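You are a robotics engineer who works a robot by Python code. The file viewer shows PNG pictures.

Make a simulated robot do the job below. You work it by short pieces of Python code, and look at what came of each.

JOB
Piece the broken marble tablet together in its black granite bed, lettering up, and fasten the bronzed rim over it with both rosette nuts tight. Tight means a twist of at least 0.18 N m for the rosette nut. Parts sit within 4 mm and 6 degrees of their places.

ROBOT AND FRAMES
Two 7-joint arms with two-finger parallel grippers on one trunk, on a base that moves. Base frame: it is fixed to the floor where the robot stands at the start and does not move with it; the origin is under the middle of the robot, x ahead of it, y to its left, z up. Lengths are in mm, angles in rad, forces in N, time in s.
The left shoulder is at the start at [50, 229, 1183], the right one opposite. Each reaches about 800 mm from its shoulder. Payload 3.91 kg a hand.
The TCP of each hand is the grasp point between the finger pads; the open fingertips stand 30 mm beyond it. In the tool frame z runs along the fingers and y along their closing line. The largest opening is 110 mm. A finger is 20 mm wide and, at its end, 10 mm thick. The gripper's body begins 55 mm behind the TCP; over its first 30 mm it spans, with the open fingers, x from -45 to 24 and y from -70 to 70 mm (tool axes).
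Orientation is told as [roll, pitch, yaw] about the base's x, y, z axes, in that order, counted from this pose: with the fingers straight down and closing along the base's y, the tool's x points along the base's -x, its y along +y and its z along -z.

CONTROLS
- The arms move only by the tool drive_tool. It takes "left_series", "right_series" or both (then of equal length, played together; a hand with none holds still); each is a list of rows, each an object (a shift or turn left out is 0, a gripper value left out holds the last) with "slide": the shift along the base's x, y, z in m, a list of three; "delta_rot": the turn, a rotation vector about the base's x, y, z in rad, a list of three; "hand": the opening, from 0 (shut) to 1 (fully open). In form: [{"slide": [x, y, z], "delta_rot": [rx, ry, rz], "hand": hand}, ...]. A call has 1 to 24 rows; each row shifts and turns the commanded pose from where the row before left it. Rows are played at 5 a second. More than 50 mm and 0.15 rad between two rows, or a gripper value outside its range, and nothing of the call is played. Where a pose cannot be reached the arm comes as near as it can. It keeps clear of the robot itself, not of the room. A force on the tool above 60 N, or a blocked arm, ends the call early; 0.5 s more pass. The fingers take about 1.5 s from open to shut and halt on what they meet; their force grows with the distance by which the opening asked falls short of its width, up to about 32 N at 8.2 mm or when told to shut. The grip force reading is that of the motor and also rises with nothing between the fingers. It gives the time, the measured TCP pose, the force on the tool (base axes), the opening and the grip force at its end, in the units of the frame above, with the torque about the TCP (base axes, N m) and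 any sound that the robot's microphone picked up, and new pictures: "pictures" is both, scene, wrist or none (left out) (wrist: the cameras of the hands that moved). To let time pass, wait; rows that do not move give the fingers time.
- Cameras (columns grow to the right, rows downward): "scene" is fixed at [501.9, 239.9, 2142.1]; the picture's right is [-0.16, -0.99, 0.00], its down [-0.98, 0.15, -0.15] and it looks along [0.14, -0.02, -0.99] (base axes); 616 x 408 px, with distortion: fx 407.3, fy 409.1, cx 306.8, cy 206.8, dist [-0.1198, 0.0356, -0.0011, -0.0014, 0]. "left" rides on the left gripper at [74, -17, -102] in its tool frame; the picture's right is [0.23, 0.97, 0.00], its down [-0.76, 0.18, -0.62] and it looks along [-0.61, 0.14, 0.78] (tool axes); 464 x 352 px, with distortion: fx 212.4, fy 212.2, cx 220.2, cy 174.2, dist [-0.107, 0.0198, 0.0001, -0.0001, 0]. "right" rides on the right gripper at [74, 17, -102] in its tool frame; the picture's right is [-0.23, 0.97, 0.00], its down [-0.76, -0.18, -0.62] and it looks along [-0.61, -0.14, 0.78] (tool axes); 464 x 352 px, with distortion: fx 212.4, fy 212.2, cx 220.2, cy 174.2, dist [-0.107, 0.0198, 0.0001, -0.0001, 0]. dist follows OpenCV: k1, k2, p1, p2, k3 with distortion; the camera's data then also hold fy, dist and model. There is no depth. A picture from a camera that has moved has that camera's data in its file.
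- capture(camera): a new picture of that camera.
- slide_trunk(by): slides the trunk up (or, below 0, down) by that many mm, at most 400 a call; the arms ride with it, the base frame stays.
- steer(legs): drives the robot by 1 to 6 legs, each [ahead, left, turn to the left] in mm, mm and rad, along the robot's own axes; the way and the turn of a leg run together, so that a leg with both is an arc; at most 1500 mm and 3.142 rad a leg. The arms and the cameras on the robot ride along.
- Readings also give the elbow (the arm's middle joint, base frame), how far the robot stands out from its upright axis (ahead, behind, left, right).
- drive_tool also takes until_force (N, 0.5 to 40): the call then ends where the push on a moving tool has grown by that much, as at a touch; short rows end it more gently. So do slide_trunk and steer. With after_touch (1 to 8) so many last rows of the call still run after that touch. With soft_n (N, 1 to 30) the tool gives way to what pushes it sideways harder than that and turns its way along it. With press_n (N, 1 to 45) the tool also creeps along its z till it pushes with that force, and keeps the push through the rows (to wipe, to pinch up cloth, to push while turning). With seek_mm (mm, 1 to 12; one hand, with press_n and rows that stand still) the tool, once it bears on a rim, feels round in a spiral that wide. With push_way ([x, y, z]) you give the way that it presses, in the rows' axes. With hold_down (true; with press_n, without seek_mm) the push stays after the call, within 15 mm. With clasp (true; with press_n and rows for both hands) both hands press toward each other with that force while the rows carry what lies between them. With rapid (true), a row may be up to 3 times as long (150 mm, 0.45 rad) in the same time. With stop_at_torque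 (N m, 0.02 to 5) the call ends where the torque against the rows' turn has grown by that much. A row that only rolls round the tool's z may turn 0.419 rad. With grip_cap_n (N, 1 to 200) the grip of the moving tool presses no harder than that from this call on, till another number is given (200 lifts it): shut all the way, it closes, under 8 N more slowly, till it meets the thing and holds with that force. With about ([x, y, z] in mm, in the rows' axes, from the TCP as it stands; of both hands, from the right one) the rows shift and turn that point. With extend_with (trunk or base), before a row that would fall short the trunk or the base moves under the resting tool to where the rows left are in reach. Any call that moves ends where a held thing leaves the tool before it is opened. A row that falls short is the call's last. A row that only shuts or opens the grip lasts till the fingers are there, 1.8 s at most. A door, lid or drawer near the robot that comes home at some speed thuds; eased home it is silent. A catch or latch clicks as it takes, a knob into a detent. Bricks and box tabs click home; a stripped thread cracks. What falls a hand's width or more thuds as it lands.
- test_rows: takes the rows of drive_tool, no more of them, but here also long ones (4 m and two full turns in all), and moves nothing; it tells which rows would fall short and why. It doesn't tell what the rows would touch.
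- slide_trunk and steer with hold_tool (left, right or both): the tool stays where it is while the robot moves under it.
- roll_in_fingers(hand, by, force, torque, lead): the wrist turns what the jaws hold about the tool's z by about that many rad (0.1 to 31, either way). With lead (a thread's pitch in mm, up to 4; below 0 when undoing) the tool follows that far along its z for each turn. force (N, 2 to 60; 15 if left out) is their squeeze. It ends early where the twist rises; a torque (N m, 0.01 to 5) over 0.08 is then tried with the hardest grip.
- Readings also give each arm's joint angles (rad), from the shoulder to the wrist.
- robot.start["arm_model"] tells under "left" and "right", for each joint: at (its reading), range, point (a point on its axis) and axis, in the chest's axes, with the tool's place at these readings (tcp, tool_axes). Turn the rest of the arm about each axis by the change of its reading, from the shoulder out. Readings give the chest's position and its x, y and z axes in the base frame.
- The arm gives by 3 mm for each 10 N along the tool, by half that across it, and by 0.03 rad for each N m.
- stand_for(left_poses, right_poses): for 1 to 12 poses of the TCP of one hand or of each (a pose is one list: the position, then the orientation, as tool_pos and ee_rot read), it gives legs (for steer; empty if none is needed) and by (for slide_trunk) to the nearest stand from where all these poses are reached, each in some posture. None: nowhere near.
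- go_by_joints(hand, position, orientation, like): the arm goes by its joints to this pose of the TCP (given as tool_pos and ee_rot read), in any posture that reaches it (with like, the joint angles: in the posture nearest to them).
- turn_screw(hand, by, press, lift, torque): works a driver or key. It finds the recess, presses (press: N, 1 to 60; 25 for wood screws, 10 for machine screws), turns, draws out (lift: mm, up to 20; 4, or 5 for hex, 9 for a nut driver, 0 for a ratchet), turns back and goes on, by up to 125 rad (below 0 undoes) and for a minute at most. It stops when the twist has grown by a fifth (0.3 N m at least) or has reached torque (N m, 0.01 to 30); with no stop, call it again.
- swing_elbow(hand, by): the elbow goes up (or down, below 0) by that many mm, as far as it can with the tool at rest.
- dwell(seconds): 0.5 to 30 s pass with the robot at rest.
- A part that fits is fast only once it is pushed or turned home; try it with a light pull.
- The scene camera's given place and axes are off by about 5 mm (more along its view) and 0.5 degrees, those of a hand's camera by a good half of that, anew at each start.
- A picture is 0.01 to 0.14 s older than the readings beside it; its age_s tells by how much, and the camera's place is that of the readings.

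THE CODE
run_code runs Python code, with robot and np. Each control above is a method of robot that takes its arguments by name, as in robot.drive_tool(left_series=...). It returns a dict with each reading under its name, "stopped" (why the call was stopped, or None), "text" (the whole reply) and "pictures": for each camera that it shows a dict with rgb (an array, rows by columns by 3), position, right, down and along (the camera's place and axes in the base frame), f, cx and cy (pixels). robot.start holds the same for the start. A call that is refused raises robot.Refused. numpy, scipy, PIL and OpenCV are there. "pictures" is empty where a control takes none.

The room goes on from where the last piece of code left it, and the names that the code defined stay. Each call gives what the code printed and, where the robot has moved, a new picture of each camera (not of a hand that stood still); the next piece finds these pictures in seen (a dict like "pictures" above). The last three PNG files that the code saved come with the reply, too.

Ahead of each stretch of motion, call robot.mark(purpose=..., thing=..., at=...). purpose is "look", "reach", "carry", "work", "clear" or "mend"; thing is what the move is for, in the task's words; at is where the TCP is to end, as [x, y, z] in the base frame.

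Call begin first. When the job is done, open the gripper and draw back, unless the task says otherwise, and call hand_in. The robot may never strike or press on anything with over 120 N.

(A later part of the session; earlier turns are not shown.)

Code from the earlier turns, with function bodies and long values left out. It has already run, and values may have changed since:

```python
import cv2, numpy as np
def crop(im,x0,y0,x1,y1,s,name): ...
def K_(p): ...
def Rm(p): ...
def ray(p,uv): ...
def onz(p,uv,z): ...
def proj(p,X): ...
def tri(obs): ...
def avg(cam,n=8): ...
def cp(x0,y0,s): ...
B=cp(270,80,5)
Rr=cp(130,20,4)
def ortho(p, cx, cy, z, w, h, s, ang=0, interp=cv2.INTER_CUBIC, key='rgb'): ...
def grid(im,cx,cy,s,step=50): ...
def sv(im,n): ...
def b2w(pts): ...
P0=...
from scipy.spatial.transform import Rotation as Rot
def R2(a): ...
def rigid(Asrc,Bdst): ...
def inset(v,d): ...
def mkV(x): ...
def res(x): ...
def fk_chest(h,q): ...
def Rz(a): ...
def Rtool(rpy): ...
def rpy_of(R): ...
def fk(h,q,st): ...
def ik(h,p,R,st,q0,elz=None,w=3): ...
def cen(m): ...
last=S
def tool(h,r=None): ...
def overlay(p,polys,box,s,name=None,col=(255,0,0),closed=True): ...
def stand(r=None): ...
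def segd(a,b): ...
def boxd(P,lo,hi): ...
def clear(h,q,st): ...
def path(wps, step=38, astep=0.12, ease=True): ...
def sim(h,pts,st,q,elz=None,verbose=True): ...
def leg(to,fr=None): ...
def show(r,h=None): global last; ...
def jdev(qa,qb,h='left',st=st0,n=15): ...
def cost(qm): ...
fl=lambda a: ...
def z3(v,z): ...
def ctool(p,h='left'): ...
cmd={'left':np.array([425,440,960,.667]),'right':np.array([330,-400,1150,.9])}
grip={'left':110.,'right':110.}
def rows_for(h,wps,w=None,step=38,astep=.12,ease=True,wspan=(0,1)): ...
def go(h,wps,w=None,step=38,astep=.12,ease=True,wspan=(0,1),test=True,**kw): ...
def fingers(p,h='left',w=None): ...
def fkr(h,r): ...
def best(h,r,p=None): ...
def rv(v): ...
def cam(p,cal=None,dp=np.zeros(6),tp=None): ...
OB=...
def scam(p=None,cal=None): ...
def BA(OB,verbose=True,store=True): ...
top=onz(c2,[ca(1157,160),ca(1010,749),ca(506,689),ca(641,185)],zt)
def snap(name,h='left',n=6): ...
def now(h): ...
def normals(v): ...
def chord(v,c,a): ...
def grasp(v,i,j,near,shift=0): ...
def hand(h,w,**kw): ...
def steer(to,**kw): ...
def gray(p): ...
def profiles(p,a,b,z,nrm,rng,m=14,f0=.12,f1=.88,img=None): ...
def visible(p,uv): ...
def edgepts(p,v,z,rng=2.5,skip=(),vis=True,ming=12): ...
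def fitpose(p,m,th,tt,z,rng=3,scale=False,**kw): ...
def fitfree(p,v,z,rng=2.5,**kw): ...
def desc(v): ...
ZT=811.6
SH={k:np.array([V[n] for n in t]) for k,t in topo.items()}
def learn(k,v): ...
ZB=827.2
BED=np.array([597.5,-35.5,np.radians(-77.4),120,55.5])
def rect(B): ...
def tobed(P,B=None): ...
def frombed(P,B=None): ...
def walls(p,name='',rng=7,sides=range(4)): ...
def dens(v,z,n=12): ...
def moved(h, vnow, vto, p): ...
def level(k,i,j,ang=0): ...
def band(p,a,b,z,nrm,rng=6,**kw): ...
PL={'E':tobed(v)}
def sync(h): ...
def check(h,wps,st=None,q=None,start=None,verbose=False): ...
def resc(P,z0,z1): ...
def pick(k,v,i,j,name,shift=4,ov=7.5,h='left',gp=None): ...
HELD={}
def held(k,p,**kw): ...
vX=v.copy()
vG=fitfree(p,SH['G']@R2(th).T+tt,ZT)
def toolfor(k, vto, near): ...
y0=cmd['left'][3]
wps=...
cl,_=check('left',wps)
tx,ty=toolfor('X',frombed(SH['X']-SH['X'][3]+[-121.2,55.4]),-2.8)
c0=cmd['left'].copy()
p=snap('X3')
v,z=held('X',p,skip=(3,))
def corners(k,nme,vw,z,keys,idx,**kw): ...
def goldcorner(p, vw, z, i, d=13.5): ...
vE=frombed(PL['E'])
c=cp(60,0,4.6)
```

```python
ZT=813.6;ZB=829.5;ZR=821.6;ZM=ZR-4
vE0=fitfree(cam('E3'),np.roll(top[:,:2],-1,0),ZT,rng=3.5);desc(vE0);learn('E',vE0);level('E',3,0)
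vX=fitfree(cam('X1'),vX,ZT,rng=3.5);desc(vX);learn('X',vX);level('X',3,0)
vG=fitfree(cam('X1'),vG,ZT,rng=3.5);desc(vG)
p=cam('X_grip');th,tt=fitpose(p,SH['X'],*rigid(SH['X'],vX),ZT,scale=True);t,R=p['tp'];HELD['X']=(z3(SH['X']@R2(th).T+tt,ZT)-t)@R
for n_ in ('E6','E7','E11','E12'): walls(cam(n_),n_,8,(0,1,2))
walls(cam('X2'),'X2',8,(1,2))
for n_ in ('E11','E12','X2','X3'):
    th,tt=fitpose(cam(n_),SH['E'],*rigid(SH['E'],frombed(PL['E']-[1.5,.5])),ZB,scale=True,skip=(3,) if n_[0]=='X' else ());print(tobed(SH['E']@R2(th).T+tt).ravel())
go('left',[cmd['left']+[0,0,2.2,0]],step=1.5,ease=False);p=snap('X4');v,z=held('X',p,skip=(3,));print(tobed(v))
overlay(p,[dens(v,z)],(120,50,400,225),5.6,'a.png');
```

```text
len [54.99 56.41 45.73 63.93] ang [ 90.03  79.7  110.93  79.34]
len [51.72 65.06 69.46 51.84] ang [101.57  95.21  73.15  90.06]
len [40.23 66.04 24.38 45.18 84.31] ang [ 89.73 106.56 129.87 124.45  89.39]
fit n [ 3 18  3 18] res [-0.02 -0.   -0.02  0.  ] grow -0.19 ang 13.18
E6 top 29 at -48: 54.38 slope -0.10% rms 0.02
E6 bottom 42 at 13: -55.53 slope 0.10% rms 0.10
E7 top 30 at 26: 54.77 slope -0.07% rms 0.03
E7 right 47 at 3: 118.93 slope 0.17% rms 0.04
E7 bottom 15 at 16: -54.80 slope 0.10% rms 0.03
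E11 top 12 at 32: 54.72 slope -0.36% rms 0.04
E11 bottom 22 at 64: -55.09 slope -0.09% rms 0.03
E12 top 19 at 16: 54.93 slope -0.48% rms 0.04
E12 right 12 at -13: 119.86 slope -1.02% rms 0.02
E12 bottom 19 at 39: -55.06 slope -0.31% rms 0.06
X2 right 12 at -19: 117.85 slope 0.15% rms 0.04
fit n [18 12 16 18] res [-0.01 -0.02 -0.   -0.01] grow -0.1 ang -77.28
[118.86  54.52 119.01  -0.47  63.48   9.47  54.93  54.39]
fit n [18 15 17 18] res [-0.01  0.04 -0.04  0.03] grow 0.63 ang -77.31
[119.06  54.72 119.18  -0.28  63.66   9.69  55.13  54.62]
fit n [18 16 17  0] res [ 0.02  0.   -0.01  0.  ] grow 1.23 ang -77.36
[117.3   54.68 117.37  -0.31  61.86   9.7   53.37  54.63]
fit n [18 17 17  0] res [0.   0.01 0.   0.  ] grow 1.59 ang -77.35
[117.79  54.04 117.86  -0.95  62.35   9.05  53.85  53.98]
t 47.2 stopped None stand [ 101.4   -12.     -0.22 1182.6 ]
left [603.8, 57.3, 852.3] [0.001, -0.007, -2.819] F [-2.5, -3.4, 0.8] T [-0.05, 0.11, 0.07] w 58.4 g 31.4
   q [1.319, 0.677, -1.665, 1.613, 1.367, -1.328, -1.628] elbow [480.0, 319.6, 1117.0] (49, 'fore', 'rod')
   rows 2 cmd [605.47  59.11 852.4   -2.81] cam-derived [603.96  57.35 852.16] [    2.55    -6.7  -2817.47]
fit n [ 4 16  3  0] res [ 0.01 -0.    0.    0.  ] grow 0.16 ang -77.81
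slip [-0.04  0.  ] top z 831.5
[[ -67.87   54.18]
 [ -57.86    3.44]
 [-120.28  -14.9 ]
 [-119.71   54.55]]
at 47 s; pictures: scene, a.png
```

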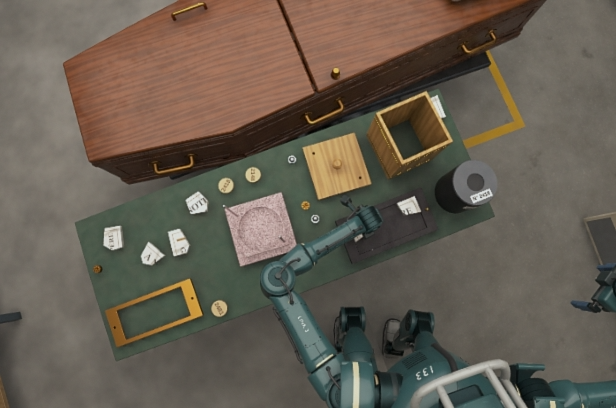

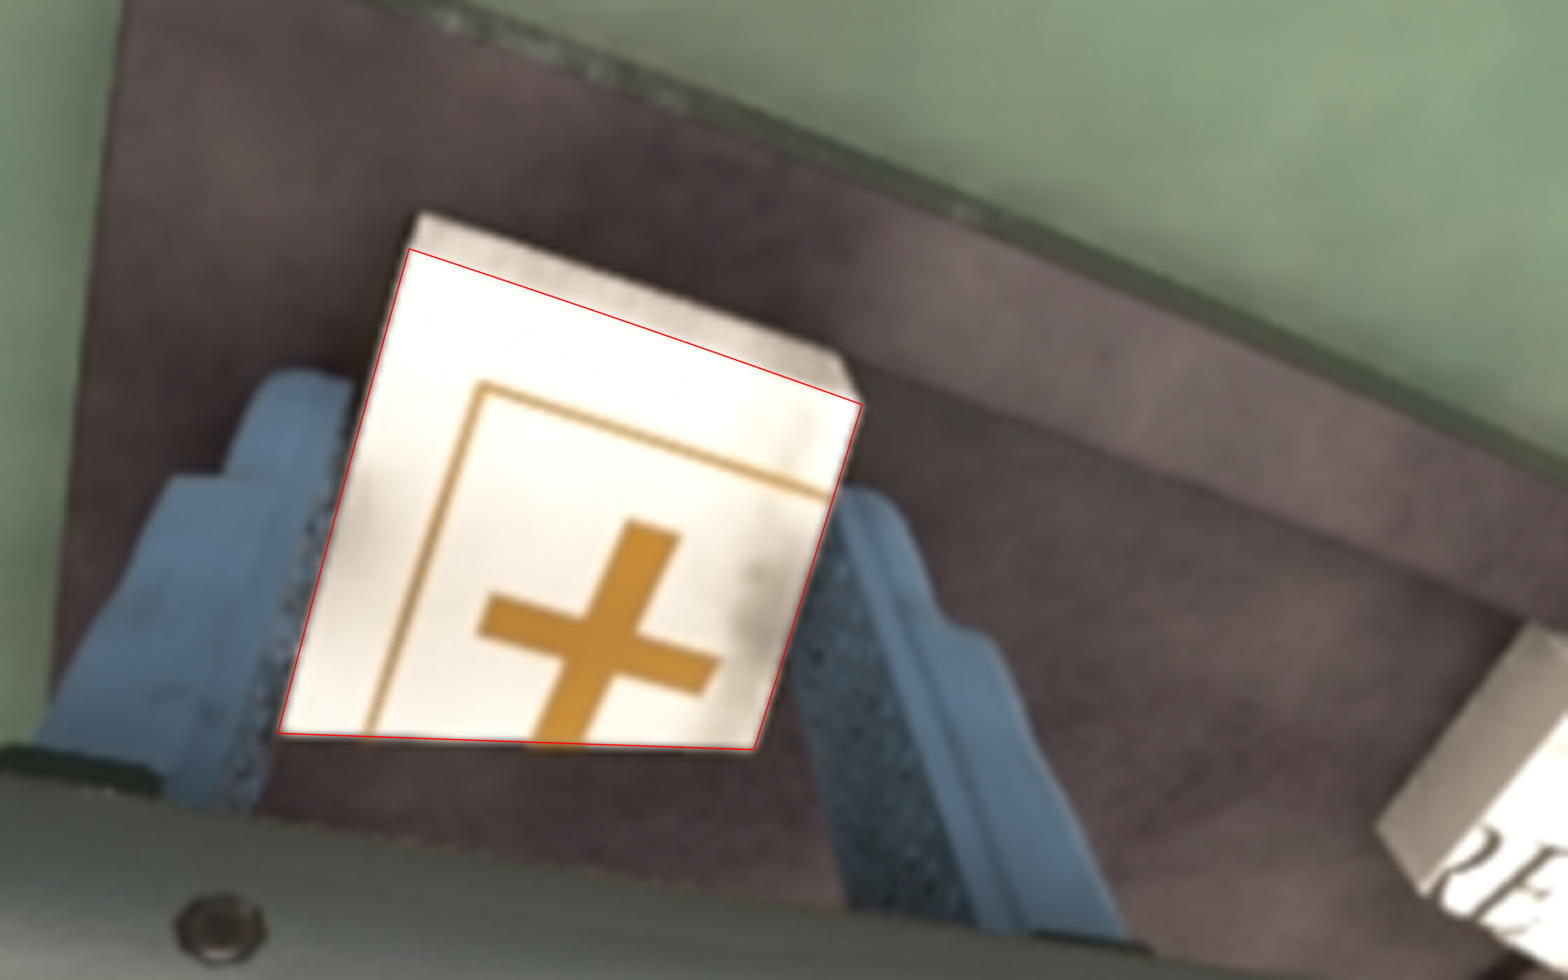

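```python
BED[:2]=frombed([-.6,-.15]);BED[3]=119.8;BED[4]=55.0
sync('left')
robot.mark(purpose='clear',thing='marble tablet piece (with the cross)',at=[560,50,905])
hand('left',68)
go('left',[cmd['left']+[0,0,25,0],[560,45,905,-2.6]],w=88,step=24);p=snap('X5')
def seenplaced(p,ks,**kw):
    out={}
    for k in ks:
        try:
            th,tt=fitpose(p,SH[k],*rigid(SH[k],frombed(PL[k])),ZB,**kw);out[k]=tobed(SH[k]@R2(th).T+tt);print(k,out[k].ravel(),'d',(out[k]-PL[k]).mean(0))
        except Exception as ex: print(k,'not seen')
    return out
PL['X']=SH['X']-SH['X'][3]+[-119.7,54.9];PL['E']=SH['E']-SH['E'][0]+[119.4,54.8]
o=seenplaced(p,['X','E'],skip=(3,))
overlay(p,[dens(frombed(a),ZB) for a in o.values()]+[dens(rect(BED),ZR)],(100,0,440,225),4.6,'a.png');
P1={k:resc(v_,808,ZT) for k,v_ in P0.items()};print((P1['X']-vX).mean(0),(P1['G']-vG).mean(0))
def stfrom(sx,sy,hd,z): return np.r_[np.array([sx,sy])-R2(hd)@[50,229],hd,z]
def edge(st): return ((479-.208*st[1])-st[0])*.979
d2r=np.radians
seq=[('toA',[[470,300,900,-2.3],[520,560,890,-2.39],[620,745,836,-2.39]]),
 ('A',[[615,740,870,-2.39],[500,500,880,-1.7],[472,310,886,-1.35],[520,140,898,-1.35],[612,0,890,-1.35],[616,-2,852,-1.35]]),
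 ('toO',[[612,0,890,-1.35],[520,140,898,-1.35],[470,310,890,-1.35],[540,500,885,-1.35],[700,590,880,-1.33],[765,571,866,-1.33],[765,571,836,-1.33]]),
 ('O',[[762,575,875,-1.33],[690,585,880,-1.33],[540,500,885,-1.35],[472,310,886,-1.35],[520,140,898,-1.4],[620,-62,890,-1.55],[624,-65,852,-1.55]])]
import time
for sx,sy,hd,z in [(270,350,-.25,1183),(290,350,-.25,1230),(290,340,-.45,1230)]:
    st=stfrom(sx,sy,hd,z);print(st,'edge',edge(st));t0=time.time()
    s_=np.array([520,150,905,-2.4]);q,e=ik('left',s_[:3],Rtool([0,0,s_[3]]),st,np.array(last['left_joint angles']),None,w=.5)
    for n_,wps in seq:
        _,q=check('left',wps,st,q,s_);s_=np.array(wps[-1],float)
    print(time.time()-t0)
```

```text
t 48.1 stopped None stand [ 100.9   -12.9    -0.22 1183.2 ]
left [603.9, 57.1, 852.3] [-0.001, -0.007, -2.819] F [1.1, -0.8, 0.3] T [0.01, 0.0, 0.01] w 68.3 g 0.0
   q [1.319, 0.675, -1.665, 1.611, 1.367, -1.33, -1.627] elbow [479.1, 322.1, 1116.9] (50, 'fore', 'rod')
t 49.8 stopped None stand [ 100.9   -12.9    -0.22 1183.2 ]
left [562.4, 46.4, 904.1] [0.006, 0.003, -2.599] F [-0.1, 0.5, 1.1] T [0.0, 0.0, 0.01] w 88.3 g 0.1
   q [1.379, 0.723, -1.609, 1.838, 1.384, -1.445, -1.246] elbow [475.5, 334.3, 1132.4] (72, 'fore', 'rod')
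   rows 6 cmd [560.   45.  905.   -2.6] cam-derived [562.31  46.17 904.93] [    5.46     2.17 -2597.79]
fit n [18 16 18  0] res [0. 0. 0. 0.] grow 0.14 ang -77.58
X [ -67.21   54.44  -56.99    3.73 -119.33  -14.86 -119.04   54.6 ] d [ 0.56 -0.39]
fit n [18 17 18  0] res [ 0.03  0.01 -0.    0.  ] grow 0.41 ang -77.74
E [119.02  54.14 118.73  -0.85  63.29   9.52  55.09  54.51] d [-0.52 -0.49]
[0.49 1.22] [0.12 0.66]
[ 164.9   140.49   -0.25 1183.  ] edge 278.89689642545306
worst (20, 'hand', 'rod', array([475.3, 256.4, 901.5,  -2.3])) ikerr 8.4 margin 0.02 end q [ 1.23  1.53 -1.82  1.03  1.89 -1.06 -2.72] elbow [ 375.18  641.84 1166.98]
worst (-6, 'up', 'rod', array([616. ,  -2. , 852. ,  -1.4])) ikerr 1.9 margin 0.02 end q [ 1.28  0.11 -1.62  1.28  1.31 -1.42  0.1 ] elbow [ 561.08  289.2  1093.18]
worst (-6, 'up', 'rod', array([616. ,  -2. , 852. ,  -1.4])) ikerr 4.7 margin 0.02 end q [ 1.25  1.09 -1.64  0.92  1.67 -1.21 -1.26] elbow [ 483.43  569.74 1131.47]
worst (5, 'fore', 'rod', array([549.1,  70.4, 897.6,  -1.4])) ikerr 1.2 margin 0.02 end q [ 1.28 -0.14 -1.61  0.93  1.34 -1.41 -0.21] elbow [ 537.29  217.86 1095.91]
1.4355168342590332
[ 184.9   140.49   -0.25 1230.  ] edge 259.316896425453
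worst (20, 'hand', 'rod', array([475.3, 256.4, 901.5,  -2.3])) ikerr 2.0 margin 0.02 end q [ 1.1   1.49 -1.88  1.01  2.02 -0.91 -2.77] elbow [ 402.11  638.52 1203.91]
worst (3, 'up', 'rod', array([616. ,  -2. , 852. ,  -1.4])) ikerr 0.2 margin 0.05 end q [ 1.17  0.09 -1.62  1.27  1.21 -1.37  0.12] elbow [ 568.63  287.61 1107.68]
worst (3, 'up', 'rod', array([616. ,  -2. , 852. ,  -1.4])) ikerr 0.1 margin 0.03 end q [ 1.15  1.09 -1.66  0.94  1.69 -1.09 -1.25] elbow [ 497.48  571.34 1163.29]
worst (10, 'fore', 'rod', array([549.1,  70.4, 897.6,  -1.4])) ikerr 0.2 margin 0.05 end q [ 1.17 -0.15 -1.61  0.92  1.24 -1.36 -0.19] elbow [ 544.51  216.4  1112.23]
1.656743049621582
[ 145.37  155.55   -0.45 1230.  ] edge 294.9491229912856
worst (20, 'hand', 'rod', array([475.3, 256.4, 901.5,  -2.3])) ikerr 2.5 margin 0.02 end q [ 1.16  1.61 -2.15  0.95  2.31 -0.83 -2.9 ] elbow [ 425.16  619.42 1217.84]
worst (16, 'up', 'rod', array([616. ,  -2. , 852. ,  -1.4])) ikerr 0.3 margin 0.04 end q [ 1.21  0.31 -1.64  1.31  1.28 -1.32  0.15] elbow [ 576.47  284.81 1123.31]
worst (16, 'up', 'rod', array([616. ,  -2. , 852. ,  -1.4])) ikerr 0.2 margin 0.03 end q [ 1.11  1.26 -1.72  0.9   1.85 -1.02 -1.31] elbow [ 505.39  557.49 1177.13]
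worst (24, 'fore', 'rod', array([534.1, 104.4, 897.9,  -1.4])) ikerr 0.2 margin 0.05 end q [ 1.22  0.07 -1.62  0.98  1.32 -1.31 -0.16] elbow [ 553.9   216.05 1122.84]
1.5999023914337158
at 50 s; pictures: scene, left, a.png
```

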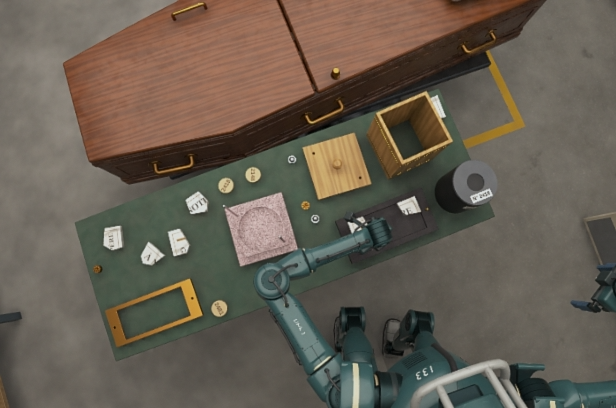

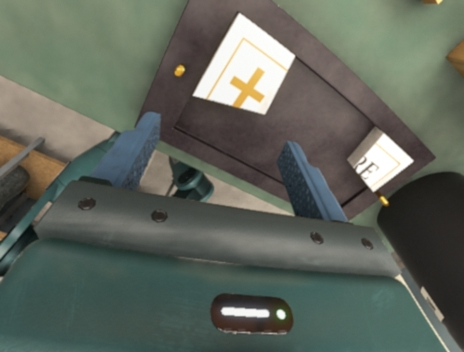

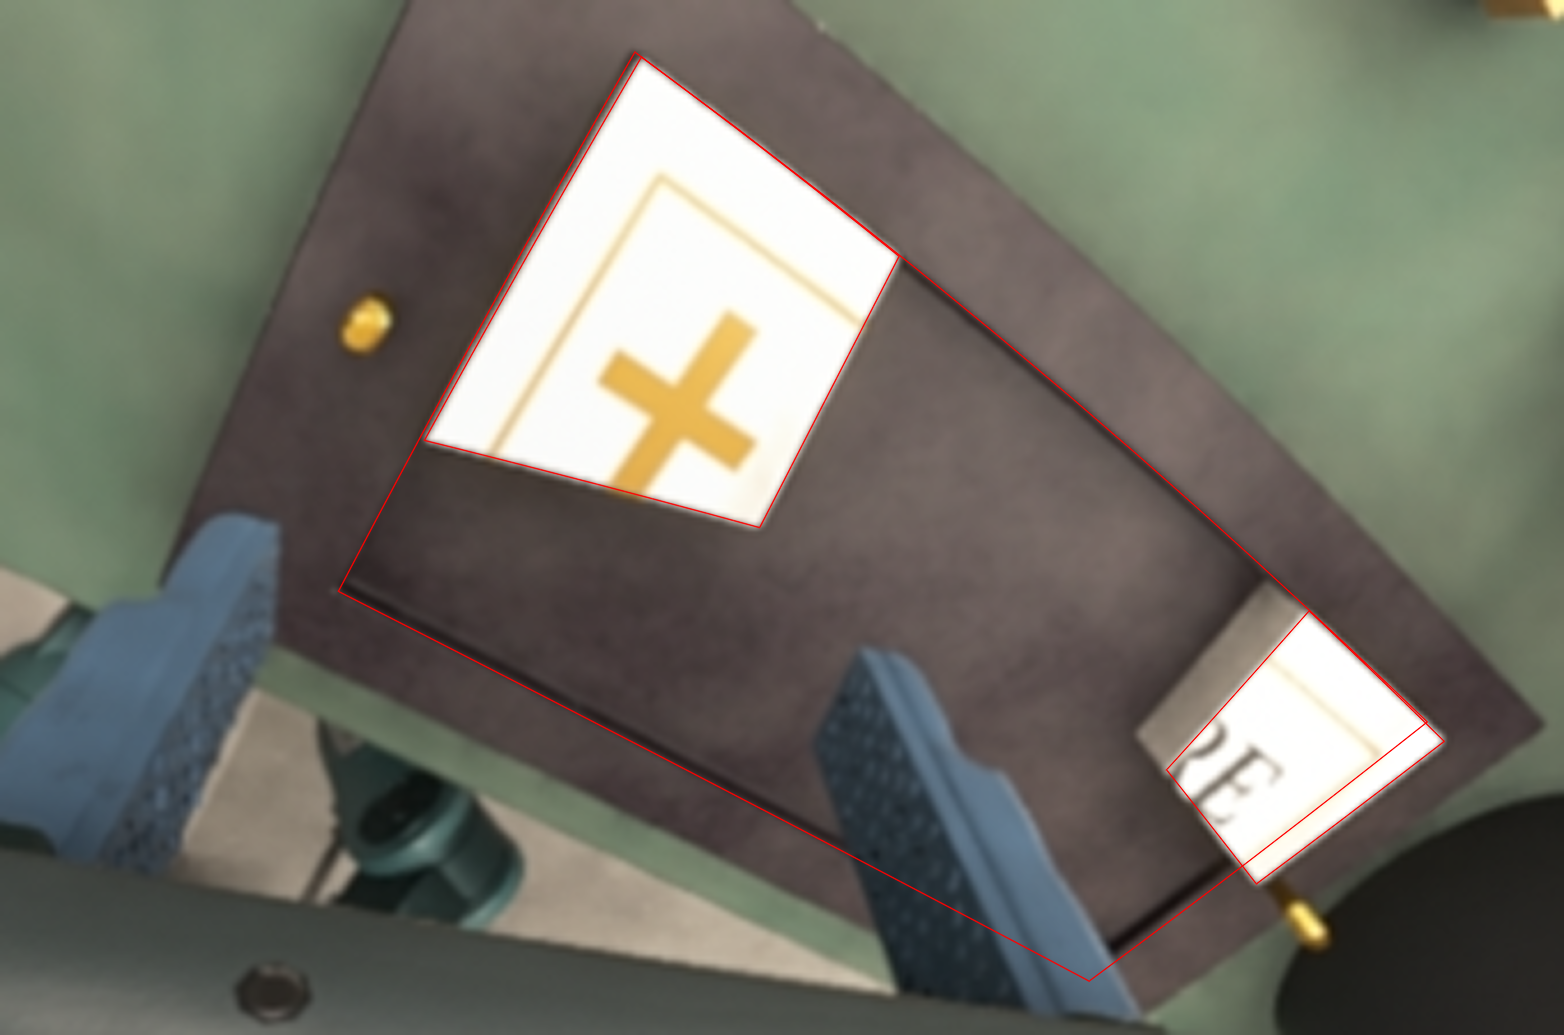

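```python
sync('left')
def withelbow(h,z,q=None,st=None):
    q=np.array(last[h+'_joint angles']) if q is None else q;st=stand() if st is None else st;p,R,pts=fk(h,q,st)
    for zz in np.linspace(pts[3,2],z,12): q,e=ik(h,p,R,st,q,zz,w=.3)
    return q
seq[0]=('toA',[[462,300,900,-1.9],[520,560,890,-2.1],[620,745,836,-2.39]])
for ez in (1200,1260):
  q1=withelbow('left',ez);print(ez,q1,fk('left',q1,stand())[2][3])
  for sx,sy,hd,z in [(270,350,-.25,1183),(280,350,-.25,1230),(280,350,-.12,1230)]:
    st=stfrom(sx,sy,hd,z);P_,R_,_=fk('left',q1,st);s_=np.r_[P_,cmd['left'][3]+hd+.221];print(st,'edge',edge(st),s_,clear('left',q1,st));q=q1
    for n_,wps in seq:
        _,q=check('left',wps,st,q,s_);s_=np.array(wps[-1],float)
```

```text
1200 [ 1.67  0.67 -1.98  1.84  1.55 -1.21 -1.22] [ 486.42  318.34 1199.98]
[ 164.9   140.49   -0.25 1183.  ] edge 278.89689642545306 [627.46 185.43 905.71  -2.63] (29, 'fore', 'rod')
worst (0, 'hand', 'rod', array([545.7, 213.2, 904.1,  -2.3])) ikerr 13.0 margin 0.02 end q [ 1.6   1.52 -2.23  1.03  1.93 -1.04 -2.72] elbow [ 378.21  640.95 1171.62]
worst (26, 'up', 'rod', array([616. ,  -2. , 852. ,  -1.4])) ikerr 1.9 margin 0.02 end q [ 1.42  0.09 -1.82  1.28  1.5  -1.27  0.12] elbow [ 568.46  281.22 1131.19]
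worst (26, 'up', 'rod', array([616. ,  -2. , 852. ,  -1.4])) ikerr 4.7 margin 0.02 end q [ 1.43  1.07 -1.96  0.92  1.84 -1.12 -1.28] elbow [ 491.84  565.15 1151.54]
worst (31, 'fore', 'rod', array([534.1, 104.4, 897.9,  -1.4])) ikerr 1.2 margin 0.02 end q [ 1.36 -0.14 -1.75  0.93  1.49 -1.33 -0.2 ] elbow [ 541.34  214.59 1115.7 ]
[ 174.9   140.49   -0.25 1230.  ] edge 269.10689642545304 [637.46 185.43 952.71  -2.63] (46, 'hand', 'rod')
worst (0, 'hand', 'rod', array([550.7, 213.3, 929.4,  -2.3])) ikerr 0.4 margin 0.03 end q [ 1.4   1.43 -2.26  0.96  2.13 -0.89 -2.81] elbow [ 408.51  631.92 1207.69]
worst (36, 'hand', 'rod', array([472.4, 328.5, 885.2,  -1.4])) ikerr 0.3 margin 0.07 end q [ 1.3   0.07 -1.81  1.23  1.39 -1.24  0.12] elbow [ 568.92  277.79 1141.67]
worst (37, 'up', 'rod', array([616. ,  -2. , 852. ,  -1.4])) ikerr 0.2 margin 0.06 end q [ 1.3   1.03 -1.94  0.86  1.88 -1.03 -1.31] elbow [ 504.72  557.54 1175.99]
worst (35, 'fore', 'rod', array([520.3, 139.1, 898. ,  -1.4])) ikerr 0.2 margin 0.08 end q [ 1.25 -0.17 -1.74  0.86  1.39 -1.28 -0.21] elbow [ 538.49  209.43 1130.43]
[ 202.95  128.63   -0.12 1230.  ] edge 244.06370264281256 [655.78 233.16 952.71  -2.5 ] (15, 'hand', 'rod')
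worst (0, 'hand', 'rod', array([617. , 235.3, 943.3,  -2.4])) ikerr 0.3 margin 0.03 end q [ 1.38  1.33 -2.18  0.96  2.06 -0.91 -2.79] elbow [ 402.43  634.08 1201.65]
worst (28, 'up', 'rod', array([616. ,  -2. , 852. ,  -1.4])) ikerr 0.3 margin 0.07 end q [ 1.26 -0.05 -1.79  1.23  1.34 -1.28  0.12] elbow [ 566.58  280.55 1132.33]
worst (28, 'up', 'rod', array([616. ,  -2. , 852. ,  -1.4])) ikerr 0.2 margin 0.06 end q [ 1.31  0.92 -1.92  0.86  1.83 -1.05 -1.3 ] elbow [ 501.78  559.32 1170.92]
worst (28, 'fore', 'rod', array([534.1, 104.4, 897.9,  -1.4])) ikerr 0.2 margin 0.08 end q [ 1.21 -0.29 -1.74  0.86  1.34 -1.31 -0.22] elbow [ 536.97  210.67 1124.89]
1260 [ 1.91  0.55 -2.3   1.84  1.73 -0.98 -1.24] [ 487.78  287.38 1259.97]
[ 164.9   140.49   -0.25 1183.  ] edge 278.89689642545306 [627.46 185.43 905.71  -2.63] (40, 'hand', 'rod')
worst (0, 'hand', 'rod', array([545.7, 213.2, 904.1,  -2.3])) ikerr 13.0 margin 0.02 end q [ 1.87  1.5  -2.55  1.03  1.98 -1.02 -2.73] elbow [ 381.84  639.74 1176.96]
worst (34, 'hand', 'rod', array([472.4, 328.5, 885.2,  -1.4])) ikerr 1.9 margin 0.02 end q [ 1.5   0.06 -1.94  1.28  1.61 -1.19  0.13] elbow [ 569.59  273.47 1153.32]
worst (33, 'hand', 'rod', array([470.9, 328.1, 889.4,  -1.4])) ikerr 4.7 margin 0.02 end q [ 1.52  1.05 -2.15  0.92  1.96 -1.07 -1.3 ] elbow [ 497.6   560.46 1163.13]
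worst (37, 'hand', 'rod', array([472.1, 317.2, 885.9,  -1.4])) ikerr 1.2 margin 0.02 end q [ 1.4  -0.15 -1.83  0.93  1.57 -1.29 -0.2 ] elbow [ 542.42  211.81 1126.57]
[ 174.9   140.49   -0.25 1230.  ] edge 269.10689642545304 [637.46 185.43 952.71  -2.63] (46, 'hand', 'rod')
worst (0, 'hand', 'rod', array([550.7, 213.3, 929.4,  -2.3])) ikerr 0.6 margin 0.02 end q [ 1.56  1.41 -2.48  0.96  2.22 -0.86 -2.83] elbow [ 414.92  629.31 1213.46]
worst (36, 'hand', 'rod', array([472.4, 328.5, 885.2,  -1.4])) ikerr 0.4 margin 0.07 end q [ 1.35  0.05 -1.9   1.23  1.47 -1.19  0.13] elbow [ 571.71  272.48 1156.6 ]
worst (37, 'hand', 'rod', array([470.9, 328.1, 889.4,  -1.4])) ikerr 0.2 margin 0.06 end q [ 1.36  1.02 -2.07  0.86  1.97 -0.99 -1.32] elbow [ 509.38  554.24 1183.49]
worst (38, 'hand', 'rod', array([472.1, 317.2, 885.9,  -1.4])) ikerr 0.2 margin 0.08 end q [ 1.28 -0.18 -1.8   0.86  1.45 -1.25 -0.21] elbow [ 540.11  207.49 1137.67]
[ 202.95  128.63   -0.12 1230.  ] edge 244.06370264281256 [655.78 233.16 952.71  -2.5 ] (15, 'hand', 'rod')
worst (0, 'hand', 'rod', array([617. , 235.3, 943.3,  -2.4])) ikerr 0.4 margin 0.02 end q [ 1.51  1.3  -2.39  0.96  2.16 -0.88 -2.82] elbow [ 410.6   631.1  1209.58]
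worst (36, 'hand', 'rod', array([472.4, 328.5, 885.2,  -1.4])) ikerr 0.3 margin 0.07 end q [ 1.32 -0.06 -1.87  1.23  1.42 -1.22  0.13] elbow [ 570.14  275.86 1147.47]
worst (37, 'hand', 'rod', array([470.9, 328.1, 889.4,  -1.4])) ikerr 0.2 margin 0.06 end q [ 1.37  0.9  -2.05  0.86  1.92 -1.01 -1.32] elbow [ 506.9   556.07 1179.58]
worst (38, 'hand', 'rod', array([472.1, 317.2, 885.9,  -1.4])) ikerr 0.2 margin 0.08 end q [ 1.25 -0.3  -1.8   0.86  1.41 -1.27 -0.21] elbow [ 539.05  208.85 1132.71]
at 50 s; pictures: none, as the robot has not moved
```

```python
seqG=[('toG',[[620,-62,890,-1.55],[520,140,898,-1.4],[470,310,886,-1.4],[530,500,885,-1.44],[647,649,866,-1.44],[647,649,836,-1.44]]),
 ('G',[[645,647,870,-1.44],[530,500,880,-1.2],[472,310,884,-.6],[500,150,898,0],[548,30,895,.22],[549,29,852,.22]])]
q1=withelbow('left',1265)
wps1=[[505,150,905,-1.9],[464,310,900,-1.6],[490,480,895,-1.9],[520,575,890,-2.25]]
_,q2=check('left',wps1,q=q1)
for sx,sy,hd,z in [(258,345,-.3,1183),(258,330,-.4,1183),(262,335,-.32,1183)]:
    st=stfrom(sx,sy,hd,z);P_,R_,_=fk('left',q2,st);s_=np.r_[P_,-2.25+hd+.221];print(st,'edge',edge(st),s_,clear('left',q2,st));q=q2
    for n_,wps in [('toA',[[620,745,866,-2.39],[620,745,836,-2.39]])]+seq[1:]+seqG:
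        _,q=check('left',wps,st,q,s_);s_=np.array(wps[-1],float)
```

```text
worst (46, 'hand', 'rod', array([490.4, 188.9, 904.3,  -1.8])) ikerr 0.2 margin 0.02 end q [ 2.16  1.78 -2.34  1.33  1.5  -1.36 -2.42] elbow [ 234.52  505.8  1144.3 ]
[ 142.56  141.     -0.3  1183.  ] edge 300.6627745675479 [606.71 693.96 889.82  -2.33] (182, 'hand', 'rod')
worst (182, 'hand', 'rod', array([606.7, 694. , 889.8,  -2.3])) ikerr 0.6 margin 0.02 end q [ 1.82  1.49 -2.55  0.94  2.07 -1.02 -2.79] elbow [ 387.17  627.42 1175.91]
worst (36, 'hand', 'rod', array([472.4, 328.5, 885.2,  -1.4])) ikerr 0.4 margin 0.02 end q [ 1.5   0.12 -1.95  1.25  1.63 -1.19  0.08] elbow [ 558.3   271.12 1153.82]
worst (37, 'hand', 'rod', array([470.9, 328.1, 889.4,  -1.4])) ikerr 0.3 margin 0.04 end q [ 1.47  1.05 -2.12  0.81  2.   -1.09 -1.36] elbow [ 495.25  543.69 1156.06]
worst (38, 'hand', 'rod', array([472.1, 317.2, 885.9,  -1.4])) ikerr 0.2 margin 0.05 end q [ 1.4  -0.1  -1.82  0.89  1.59 -1.28 -0.24] elbow [ 531.16  208.13 1126.94]
worst (40, 'hand', 'rod', array([475.1, 356. , 885.7,  -1.4])) ikerr 0.2 margin 0.04 end q [ 1.57  1.5  -2.13  1.25  1.76 -1.05 -1.44] elbow [ 385.2   628.2  1172.43]
worst (19, 'fore', 'rod', array([549. ,  29. , 852. ,   0.2])) ikerr 0.2 margin 0.05 end q [ 1.39  0.27 -1.8   1.61  1.38 -1.3   1.9 ] elbow [ 561.92  317.8  1124.83]
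[ 122.77  138.55   -0.4  1183.  ] edge 320.5362271866623 [639.81 642.41 889.82  -2.43] (124, 'hand', 'rod')
worst (124, 'hand', 'rod', array([639.8, 642.4, 889.8,  -2.4])) ikerr 1.1 margin 0.02 end q [ 1.81  1.57 -2.55  0.85  2.11 -1.04 -2.86] elbow [ 392.2   609.82 1169.4 ]
worst (36, 'hand', 'rod', array([472.4, 328.5, 885.2,  -1.4])) ikerr 0.4 margin 0.02 end q [ 1.5   0.27 -1.93  1.31  1.6  -1.18  0.1 ] elbow [ 561.75  271.56 1154.48]
worst (37, 'hand', 'rod', array([470.9, 328.1, 889.4,  -1.4])) ikerr 0.3 margin 0.04 end q [ 1.42  1.14 -2.07  0.74  2.03 -1.11 -1.42] elbow [ 495.31  528.02 1151.9 ]
worst (38, 'hand', 'rod', array([472.1, 317.2, 885.9,  -1.4])) ikerr 0.3 margin 0.05 end q [ 1.41  0.06 -1.8   0.98  1.57 -1.28 -0.21] elbow [ 539.39  210.41 1128.15]
worst (40, 'hand', 'rod', array([475.1, 356. , 885.7,  -1.4])) ikerr 0.2 margin 0.04 end q [ 1.53  1.6  -2.1   1.19  1.8  -1.05 -1.51] elbow [ 386.95  612.41 1172.46]
worst (21, 'fore', 'rod', array([549. ,  29. , 852. ,   0.2])) ikerr 0.2 margin 0.05 end q [ 1.4   0.41 -1.8   1.66  1.38 -1.29  1.91] elbow [ 563.53  316.62 1128.58]
[ 142.5   133.35   -0.32 1183.  ] edge 302.27604243664115 [617.62 676.92 889.82  -2.35] (163, 'hand', 'rod')
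worst (163, 'hand', 'rod', array([617.6, 676.9, 889.8,  -2.3])) ikerr 0.6 margin 0.02 end q [ 1.81  1.51 -2.55  0.9   2.1  -1.02 -2.83] elbow [ 391.1   617.39 1173.94]
worst (36, 'hand', 'rod', array([472.4, 328.5, 885.2,  -1.4])) ikerr 0.4 margin 0.02 end q [ 1.51  0.17 -1.95  1.31  1.61 -1.18  0.11] elbow [ 564.88  271.69 1155.63]
worst (37, 'hand', 'rod', array([470.9, 328.1, 889.4,  -1.4])) ikerr 0.3 margin 0.02 end q [ 1.46  1.08 -2.1   0.8   2.   -1.1  -1.39] elbow [ 495.7   537.79 1155.62]
worst (38, 'hand', 'rod', array([472.1, 317.2, 885.9,  -1.4])) ikerr 0.2 margin 0.03 end q [ 1.41 -0.03 -1.82  0.98  1.57 -1.28 -0.2 ] elbow [ 541.52  210.95 1128.47]
worst (40, 'hand', 'rod', array([475.1, 356. , 885.7,  -1.4])) ikerr 0.2 margin 0.03 end q [ 1.56  1.54 -2.11  1.23  1.77 -1.05 -1.48] elbow [ 385.88  619.66 1172.18]
worst (18, 'fore', 'rod', array([549. ,  29. , 852. ,   0.2])) ikerr 0.2 margin 0.04 end q [ 1.39  0.32 -1.8   1.65  1.37 -1.3   1.92] elbow [ 566.73  317.39 1125.38]
at 50 s; pictures: none, as the robot has not moved
```

```python
robot.mark(purpose='reach',thing='marble tablet piece ("A")',at=[620,745,836])
show(robot.swing_elbow(hand='left',by=125),'left');sync('left')
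cl,_=check('left',wps1);assert cl>30
go('left',wps1,step=38)
q=last['left_joint angles'];s0=stand()
for t in np.linspace(0,1,5):
    s_=s0*(1-t)+t*np.array([143,141,-.3,s0[3]]);c_=clear('left',q,s_);print(fk('left',q,s_)[0],c_);assert c_[0]>50
steer([143,141,-.3]);sync('left');p=snap('A0')
```

```text
t 51.1 stopped None stand [ 100.8   -13.1    -0.22 1182.7 ]
left [562.5, 46.2, 903.7] [0.006, 0.003, -2.599] F [1.0, -0.2, -0.1] T [0.02, -0.05, -0.01] w 88.3 g 0.0
   q [1.911, 0.543, -2.307, 1.838, 1.742, -0.969, -1.244] elbow [488.9, 287.3, 1263.1] (140, 'hand', 'box')
worst (46, 'hand', 'rod', array([490.4, 188.8, 904.3,  -1.8])) ikerr 0.2 margin 0.02 end q [ 2.16  1.78 -2.34  1.33  1.5  -1.36 -2.42] elbow [ 234.44  505.59 1143.73]
t 55.5 stopped None stand [ 102.    -11.6    -0.22 1181.5 ]
left [521.4, 577.6, 890.4] [0.01, -0.004, -2.25] F [0.2, 0.3, -0.3] T [-0.01, 0.0, 0.01] w 88.3 g 0.0
   q [1.747, 1.724, -2.047, 1.323, 1.63, -1.271, -2.433] elbow [239.9, 507.6, 1167.7] (152, 'hand', 'rod')
   rows 20 cmd [520.   575.   890.    -2.25] cam-derived [521.12 577.68 890.01] [    9.02    -4.83 -2249.14]
[520.89 578.08 889.67] (152, 'hand', 'rod')
[542.7  607.85 889.67] (154, 'hand', 'rod')
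[564.34 637.38 889.67] (158, 'hand', 'rod')
[585.82 666.69 889.67] (168, 'hand', 'rod')
[607.12 695.79 889.67] (184, 'hand', 'rod')
t 57.6 stopped None stand [ 141.7  137.5   -0.3 1182.3]
left [604.7, 692.5, 891.5] [0.007, -0.001, -2.325] F [-0.4, -0.6, -0.6] T [0.02, -0.01, -0.02] w 88.3 g 0.1
   q [1.747, 1.726, -2.046, 1.328, 1.625, -1.271, -2.428] elbow [321.2, 647.5, 1170.0] (180, 'hand', 'rod')
right [338.8, -342.5, 1150.4] [0.002, 0.001, 0.596] F [-1.3, 0.4, -0.7] T [-0.01, 0.02, 0.01] w 110.2 g 0.1
   q [2.182, 1.461, -1.676, 1.997, 1.857, -1.998, -0.304] elbow [72.3, -399.4, 1211.3] (235, 'hand', 'urn')
base [141.1, 141.0, -0.303] cmd {'left': array([606.34, 687.89, 890.  ,  -2.33]), 'right': array([ 337.05, -342.54, 1149.63,    0.6 ])}
at 58 s; pictures: scene, right, left
```

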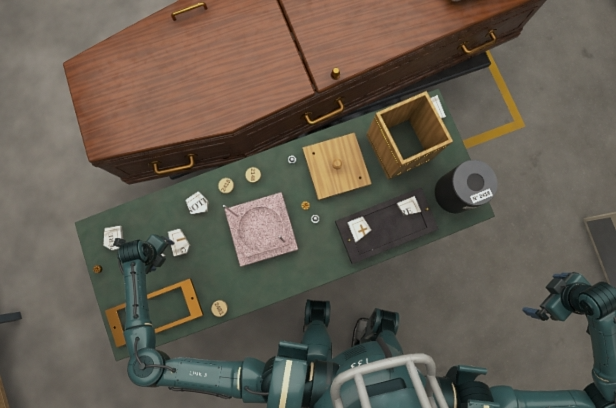

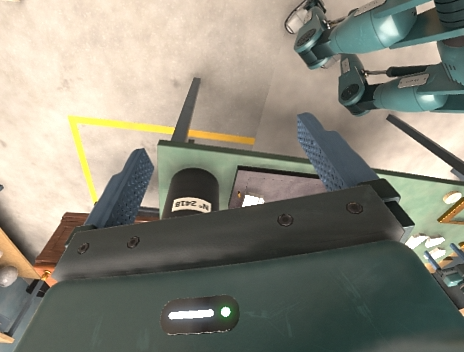

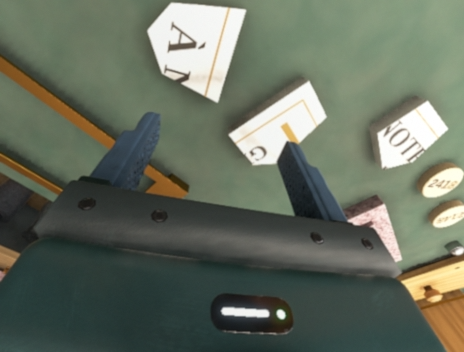

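```python
p=cam('A0');W={}
for k in ('A','OTT'):
    th,tt=fitpose(p,SH[k],*rigid(SH[k],P1[k]),ZT,rng=4);W[k]=fitfree(p,SH[k]@R2(th).T+tt,ZT);desc(W[k]);print((W[k]-P1[k]).mean(0))
learn('G',vG);level('G',0,4)
th,tt=fitpose(p,SH['G'],*rigid(SH['G'],vG),ZT,rng=3);W['G']=SH['G']@R2(th).T+tt;print((W['G']-vG).mean(0))
overlay(p,[dens(a,ZT) for a in W.values()],(120,0,464,200),4.6,'a.png');
```

```text
fit n [18 16 18 18  8] res [ 0.02 -0.01  0.01 -0.    0.01] grow -0.76 ang -136.62
len [71.3  51.15 31.74 25.74 52.2 ] ang [ 78.17  77.37 131.33 118.19 134.94]
[-1.37 -1.  ]
fit n [18 18 17 18 18] res [-0.36  0.25 -0.09 -0.02  0.19] grow -0.41 ang -64.63
len [51.51 45.74 35.85 54.37 51.13] ang [103.01 101.14 129.87 104.05 101.93]
[-0.27 -0.74]
fit n [18  9 17 18 18] res [-0.08  0.28  0.04 -0.15  0.05] grow -0.08 ang -172.62
[-1.49 -0.11]
at 58 s; pictures: a.png
```

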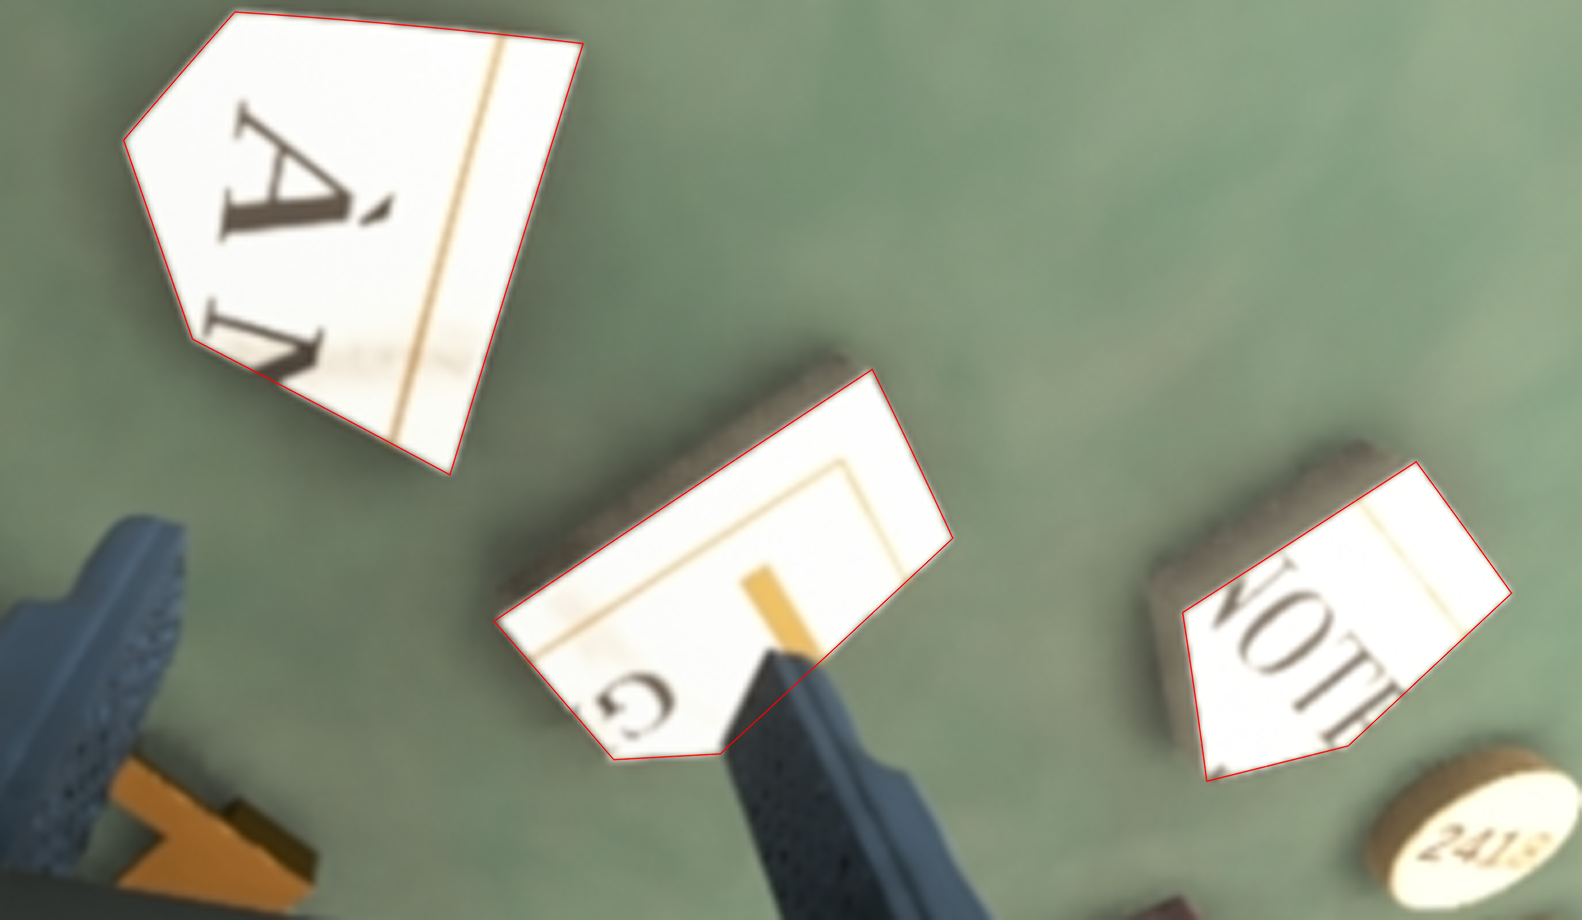

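```python
TILT={'left':np.zeros(2),'right':np.zeros(2)}
def sync(h):
    t,R=now(h);y=rpy_of(R)[2];e=Rot.from_matrix(Rtool([0,0,y])@R.T).as_rotvec();TILT[h]=e[:2]
    y+=np.round((cmd[h][3]-y)/2/np.pi)*2*np.pi;cmd[h]=np.r_[t,y]
def rows_for(h,wps,w=None,step=38,astep=.12,ease=True,wspan=(0,1)):
    pts=path([cmd[h]]+[list(x) for x in wps],step,astep,ease);d=np.diff(pts,axis=0);rows=[]
    for i,x in enumerate(d):
        row=dict(slide=fl(x[:3]/1000),delta_rot=[*fl(R2(pts[i,3]-pts[0,3])@TILT[h]/len(d)),float(x[3])])
        if w is not None and (i+1)/len(d)>wspan[0]: row['hand']=float(np.clip(w/110,0,1))
        rows.append(row)
    return rows,pts
def go(h,wps,w=None,step=38,astep=.12,ease=True,wspan=(0,1),test=True,tail=(),**kw):
    rows,pts=rows_for(h,wps,w,step,astep,ease,wspan);rows+=list(tail)
    assert len(rows)<=24,len(rows)
    if test:
        t=robot.test_rows(**{h+'_series':rows})['text']
        assert 'every row is in reach' in t,t
    r=show(robot.drive_tool(**{h+'_series':rows},**kw),h);TILT[h]=np.zeros(2)
    if w is not None: grip[h]=w
    cmd[h]=pts[-1].copy()
    t,R=now(h);print('   rows',len(rows),'cmd',cmd[h],'est',t,rpy_of(R)*1000)
    if r['stopped']: sync(h);print(r['text'][-300:])
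    if 'sound' in r['text'] or 'heard' in r['text']: print(r['text'][-300:])
    return r
learn('A',W['A']);level('A',0,1);learn('OTT',W['OTT']);level('OTT',0,1)
def grasp_fv(v,i,j,near,mix=.5):
    n=normals(v)[i];t=np.array([-n[1],n[0]]);c=cen(v-v.mean(0))+v.mean(0);wd=(v[i]-v[j])@n
    g=v[j]+n*wd/2+t*mix*((c-v[j])@t);yaw=np.arctan2(n[1],n[0])-np.pi/2;yaw+=np.round((near-yaw)/np.pi)*np.pi
    return g,yaw,wd
def pick(k,v,gp,name,ov=8.5,h='left',pre=(),w=None,step=15):
    sync(h);g,yw,wd=gp;print('grasp',g,yw,wd)
    robot.mark(purpose='reach',thing=name,at=[*fl(g),ZT+30-ov])
    go(h,list(pre)+[[*g,ZT+40,yw],[*g,ZT+30-ov,yw]],step=step,w=w)
    assert not last['stopped'] and np.linalg.norm(last[h+'_contact_force'])<5
    hand(h,0);p=snap(k+'_grip',h)
    th,tt=fitpose(p,SH[k],*rigid(SH[k],v),ZT,scale=True);v2=SH[k]@R2(th).T+tt;print('shift',(v2-v).mean(0))
    t,R=p['tp'];HELD[k]=(z3(v2,ZT)-t)@R
    overlay(p,[dens(v2,ZT)],(120,60,340,215),6,'a.png');return p
gp=grasp_fv(W['A'],0,3,-2.39)
p=pick('A',W['A'],gp,'marble tablet piece ("A")',pre=[[*(gp[0]+[-1,-5]),868,gp[1]]],step=20)
```

```text
grasp [611.43 751.41] -2.391109845255685 65.15553328261292
t 59.3 stopped None stand [ 141.8  138.    -0.3 1182.2]
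left [611.2, 752.1, 835.4] [0.005, 0.001, -2.389] F [-0.4, 0.5, 0.1] T [-0.02, 0.02, -0.01] w 88.3 g 0.1
   q [1.557, 1.52, -2.239, 0.923, 2.03, -1.04, -2.813] elbow [377.7, 628.7, 1169.3] (234, 'hand', 'rod')
   rows 7 cmd [611.43 751.41 835.1   -2.39] est [611.71 752.09 835.64] [    4.52     1.47 -2389.05]
t 60.4 stopped None stand [ 141.8  138.    -0.3 1182.2]
left [611.3, 752.6, 835.4] [0.005, 0.001, -2.389] F [0.0, 0.2, 0.5] T [0.06, 0.03, 0.0] w 64.2 g 31.9
   q [1.553, 1.518, -2.239, 0.922, 2.033, -1.04, -2.815] elbow [377.7, 628.7, 1169.3] (233, 'hand', 'rod')
fit n [ 8 15 16 16 18] res [-0.02  0.04 -0.05  0.03 -0.  ] grow -0.42 ang -137.12
shift [-0.15  0.27]
at 60 s; pictures: scene, left, a.png
```

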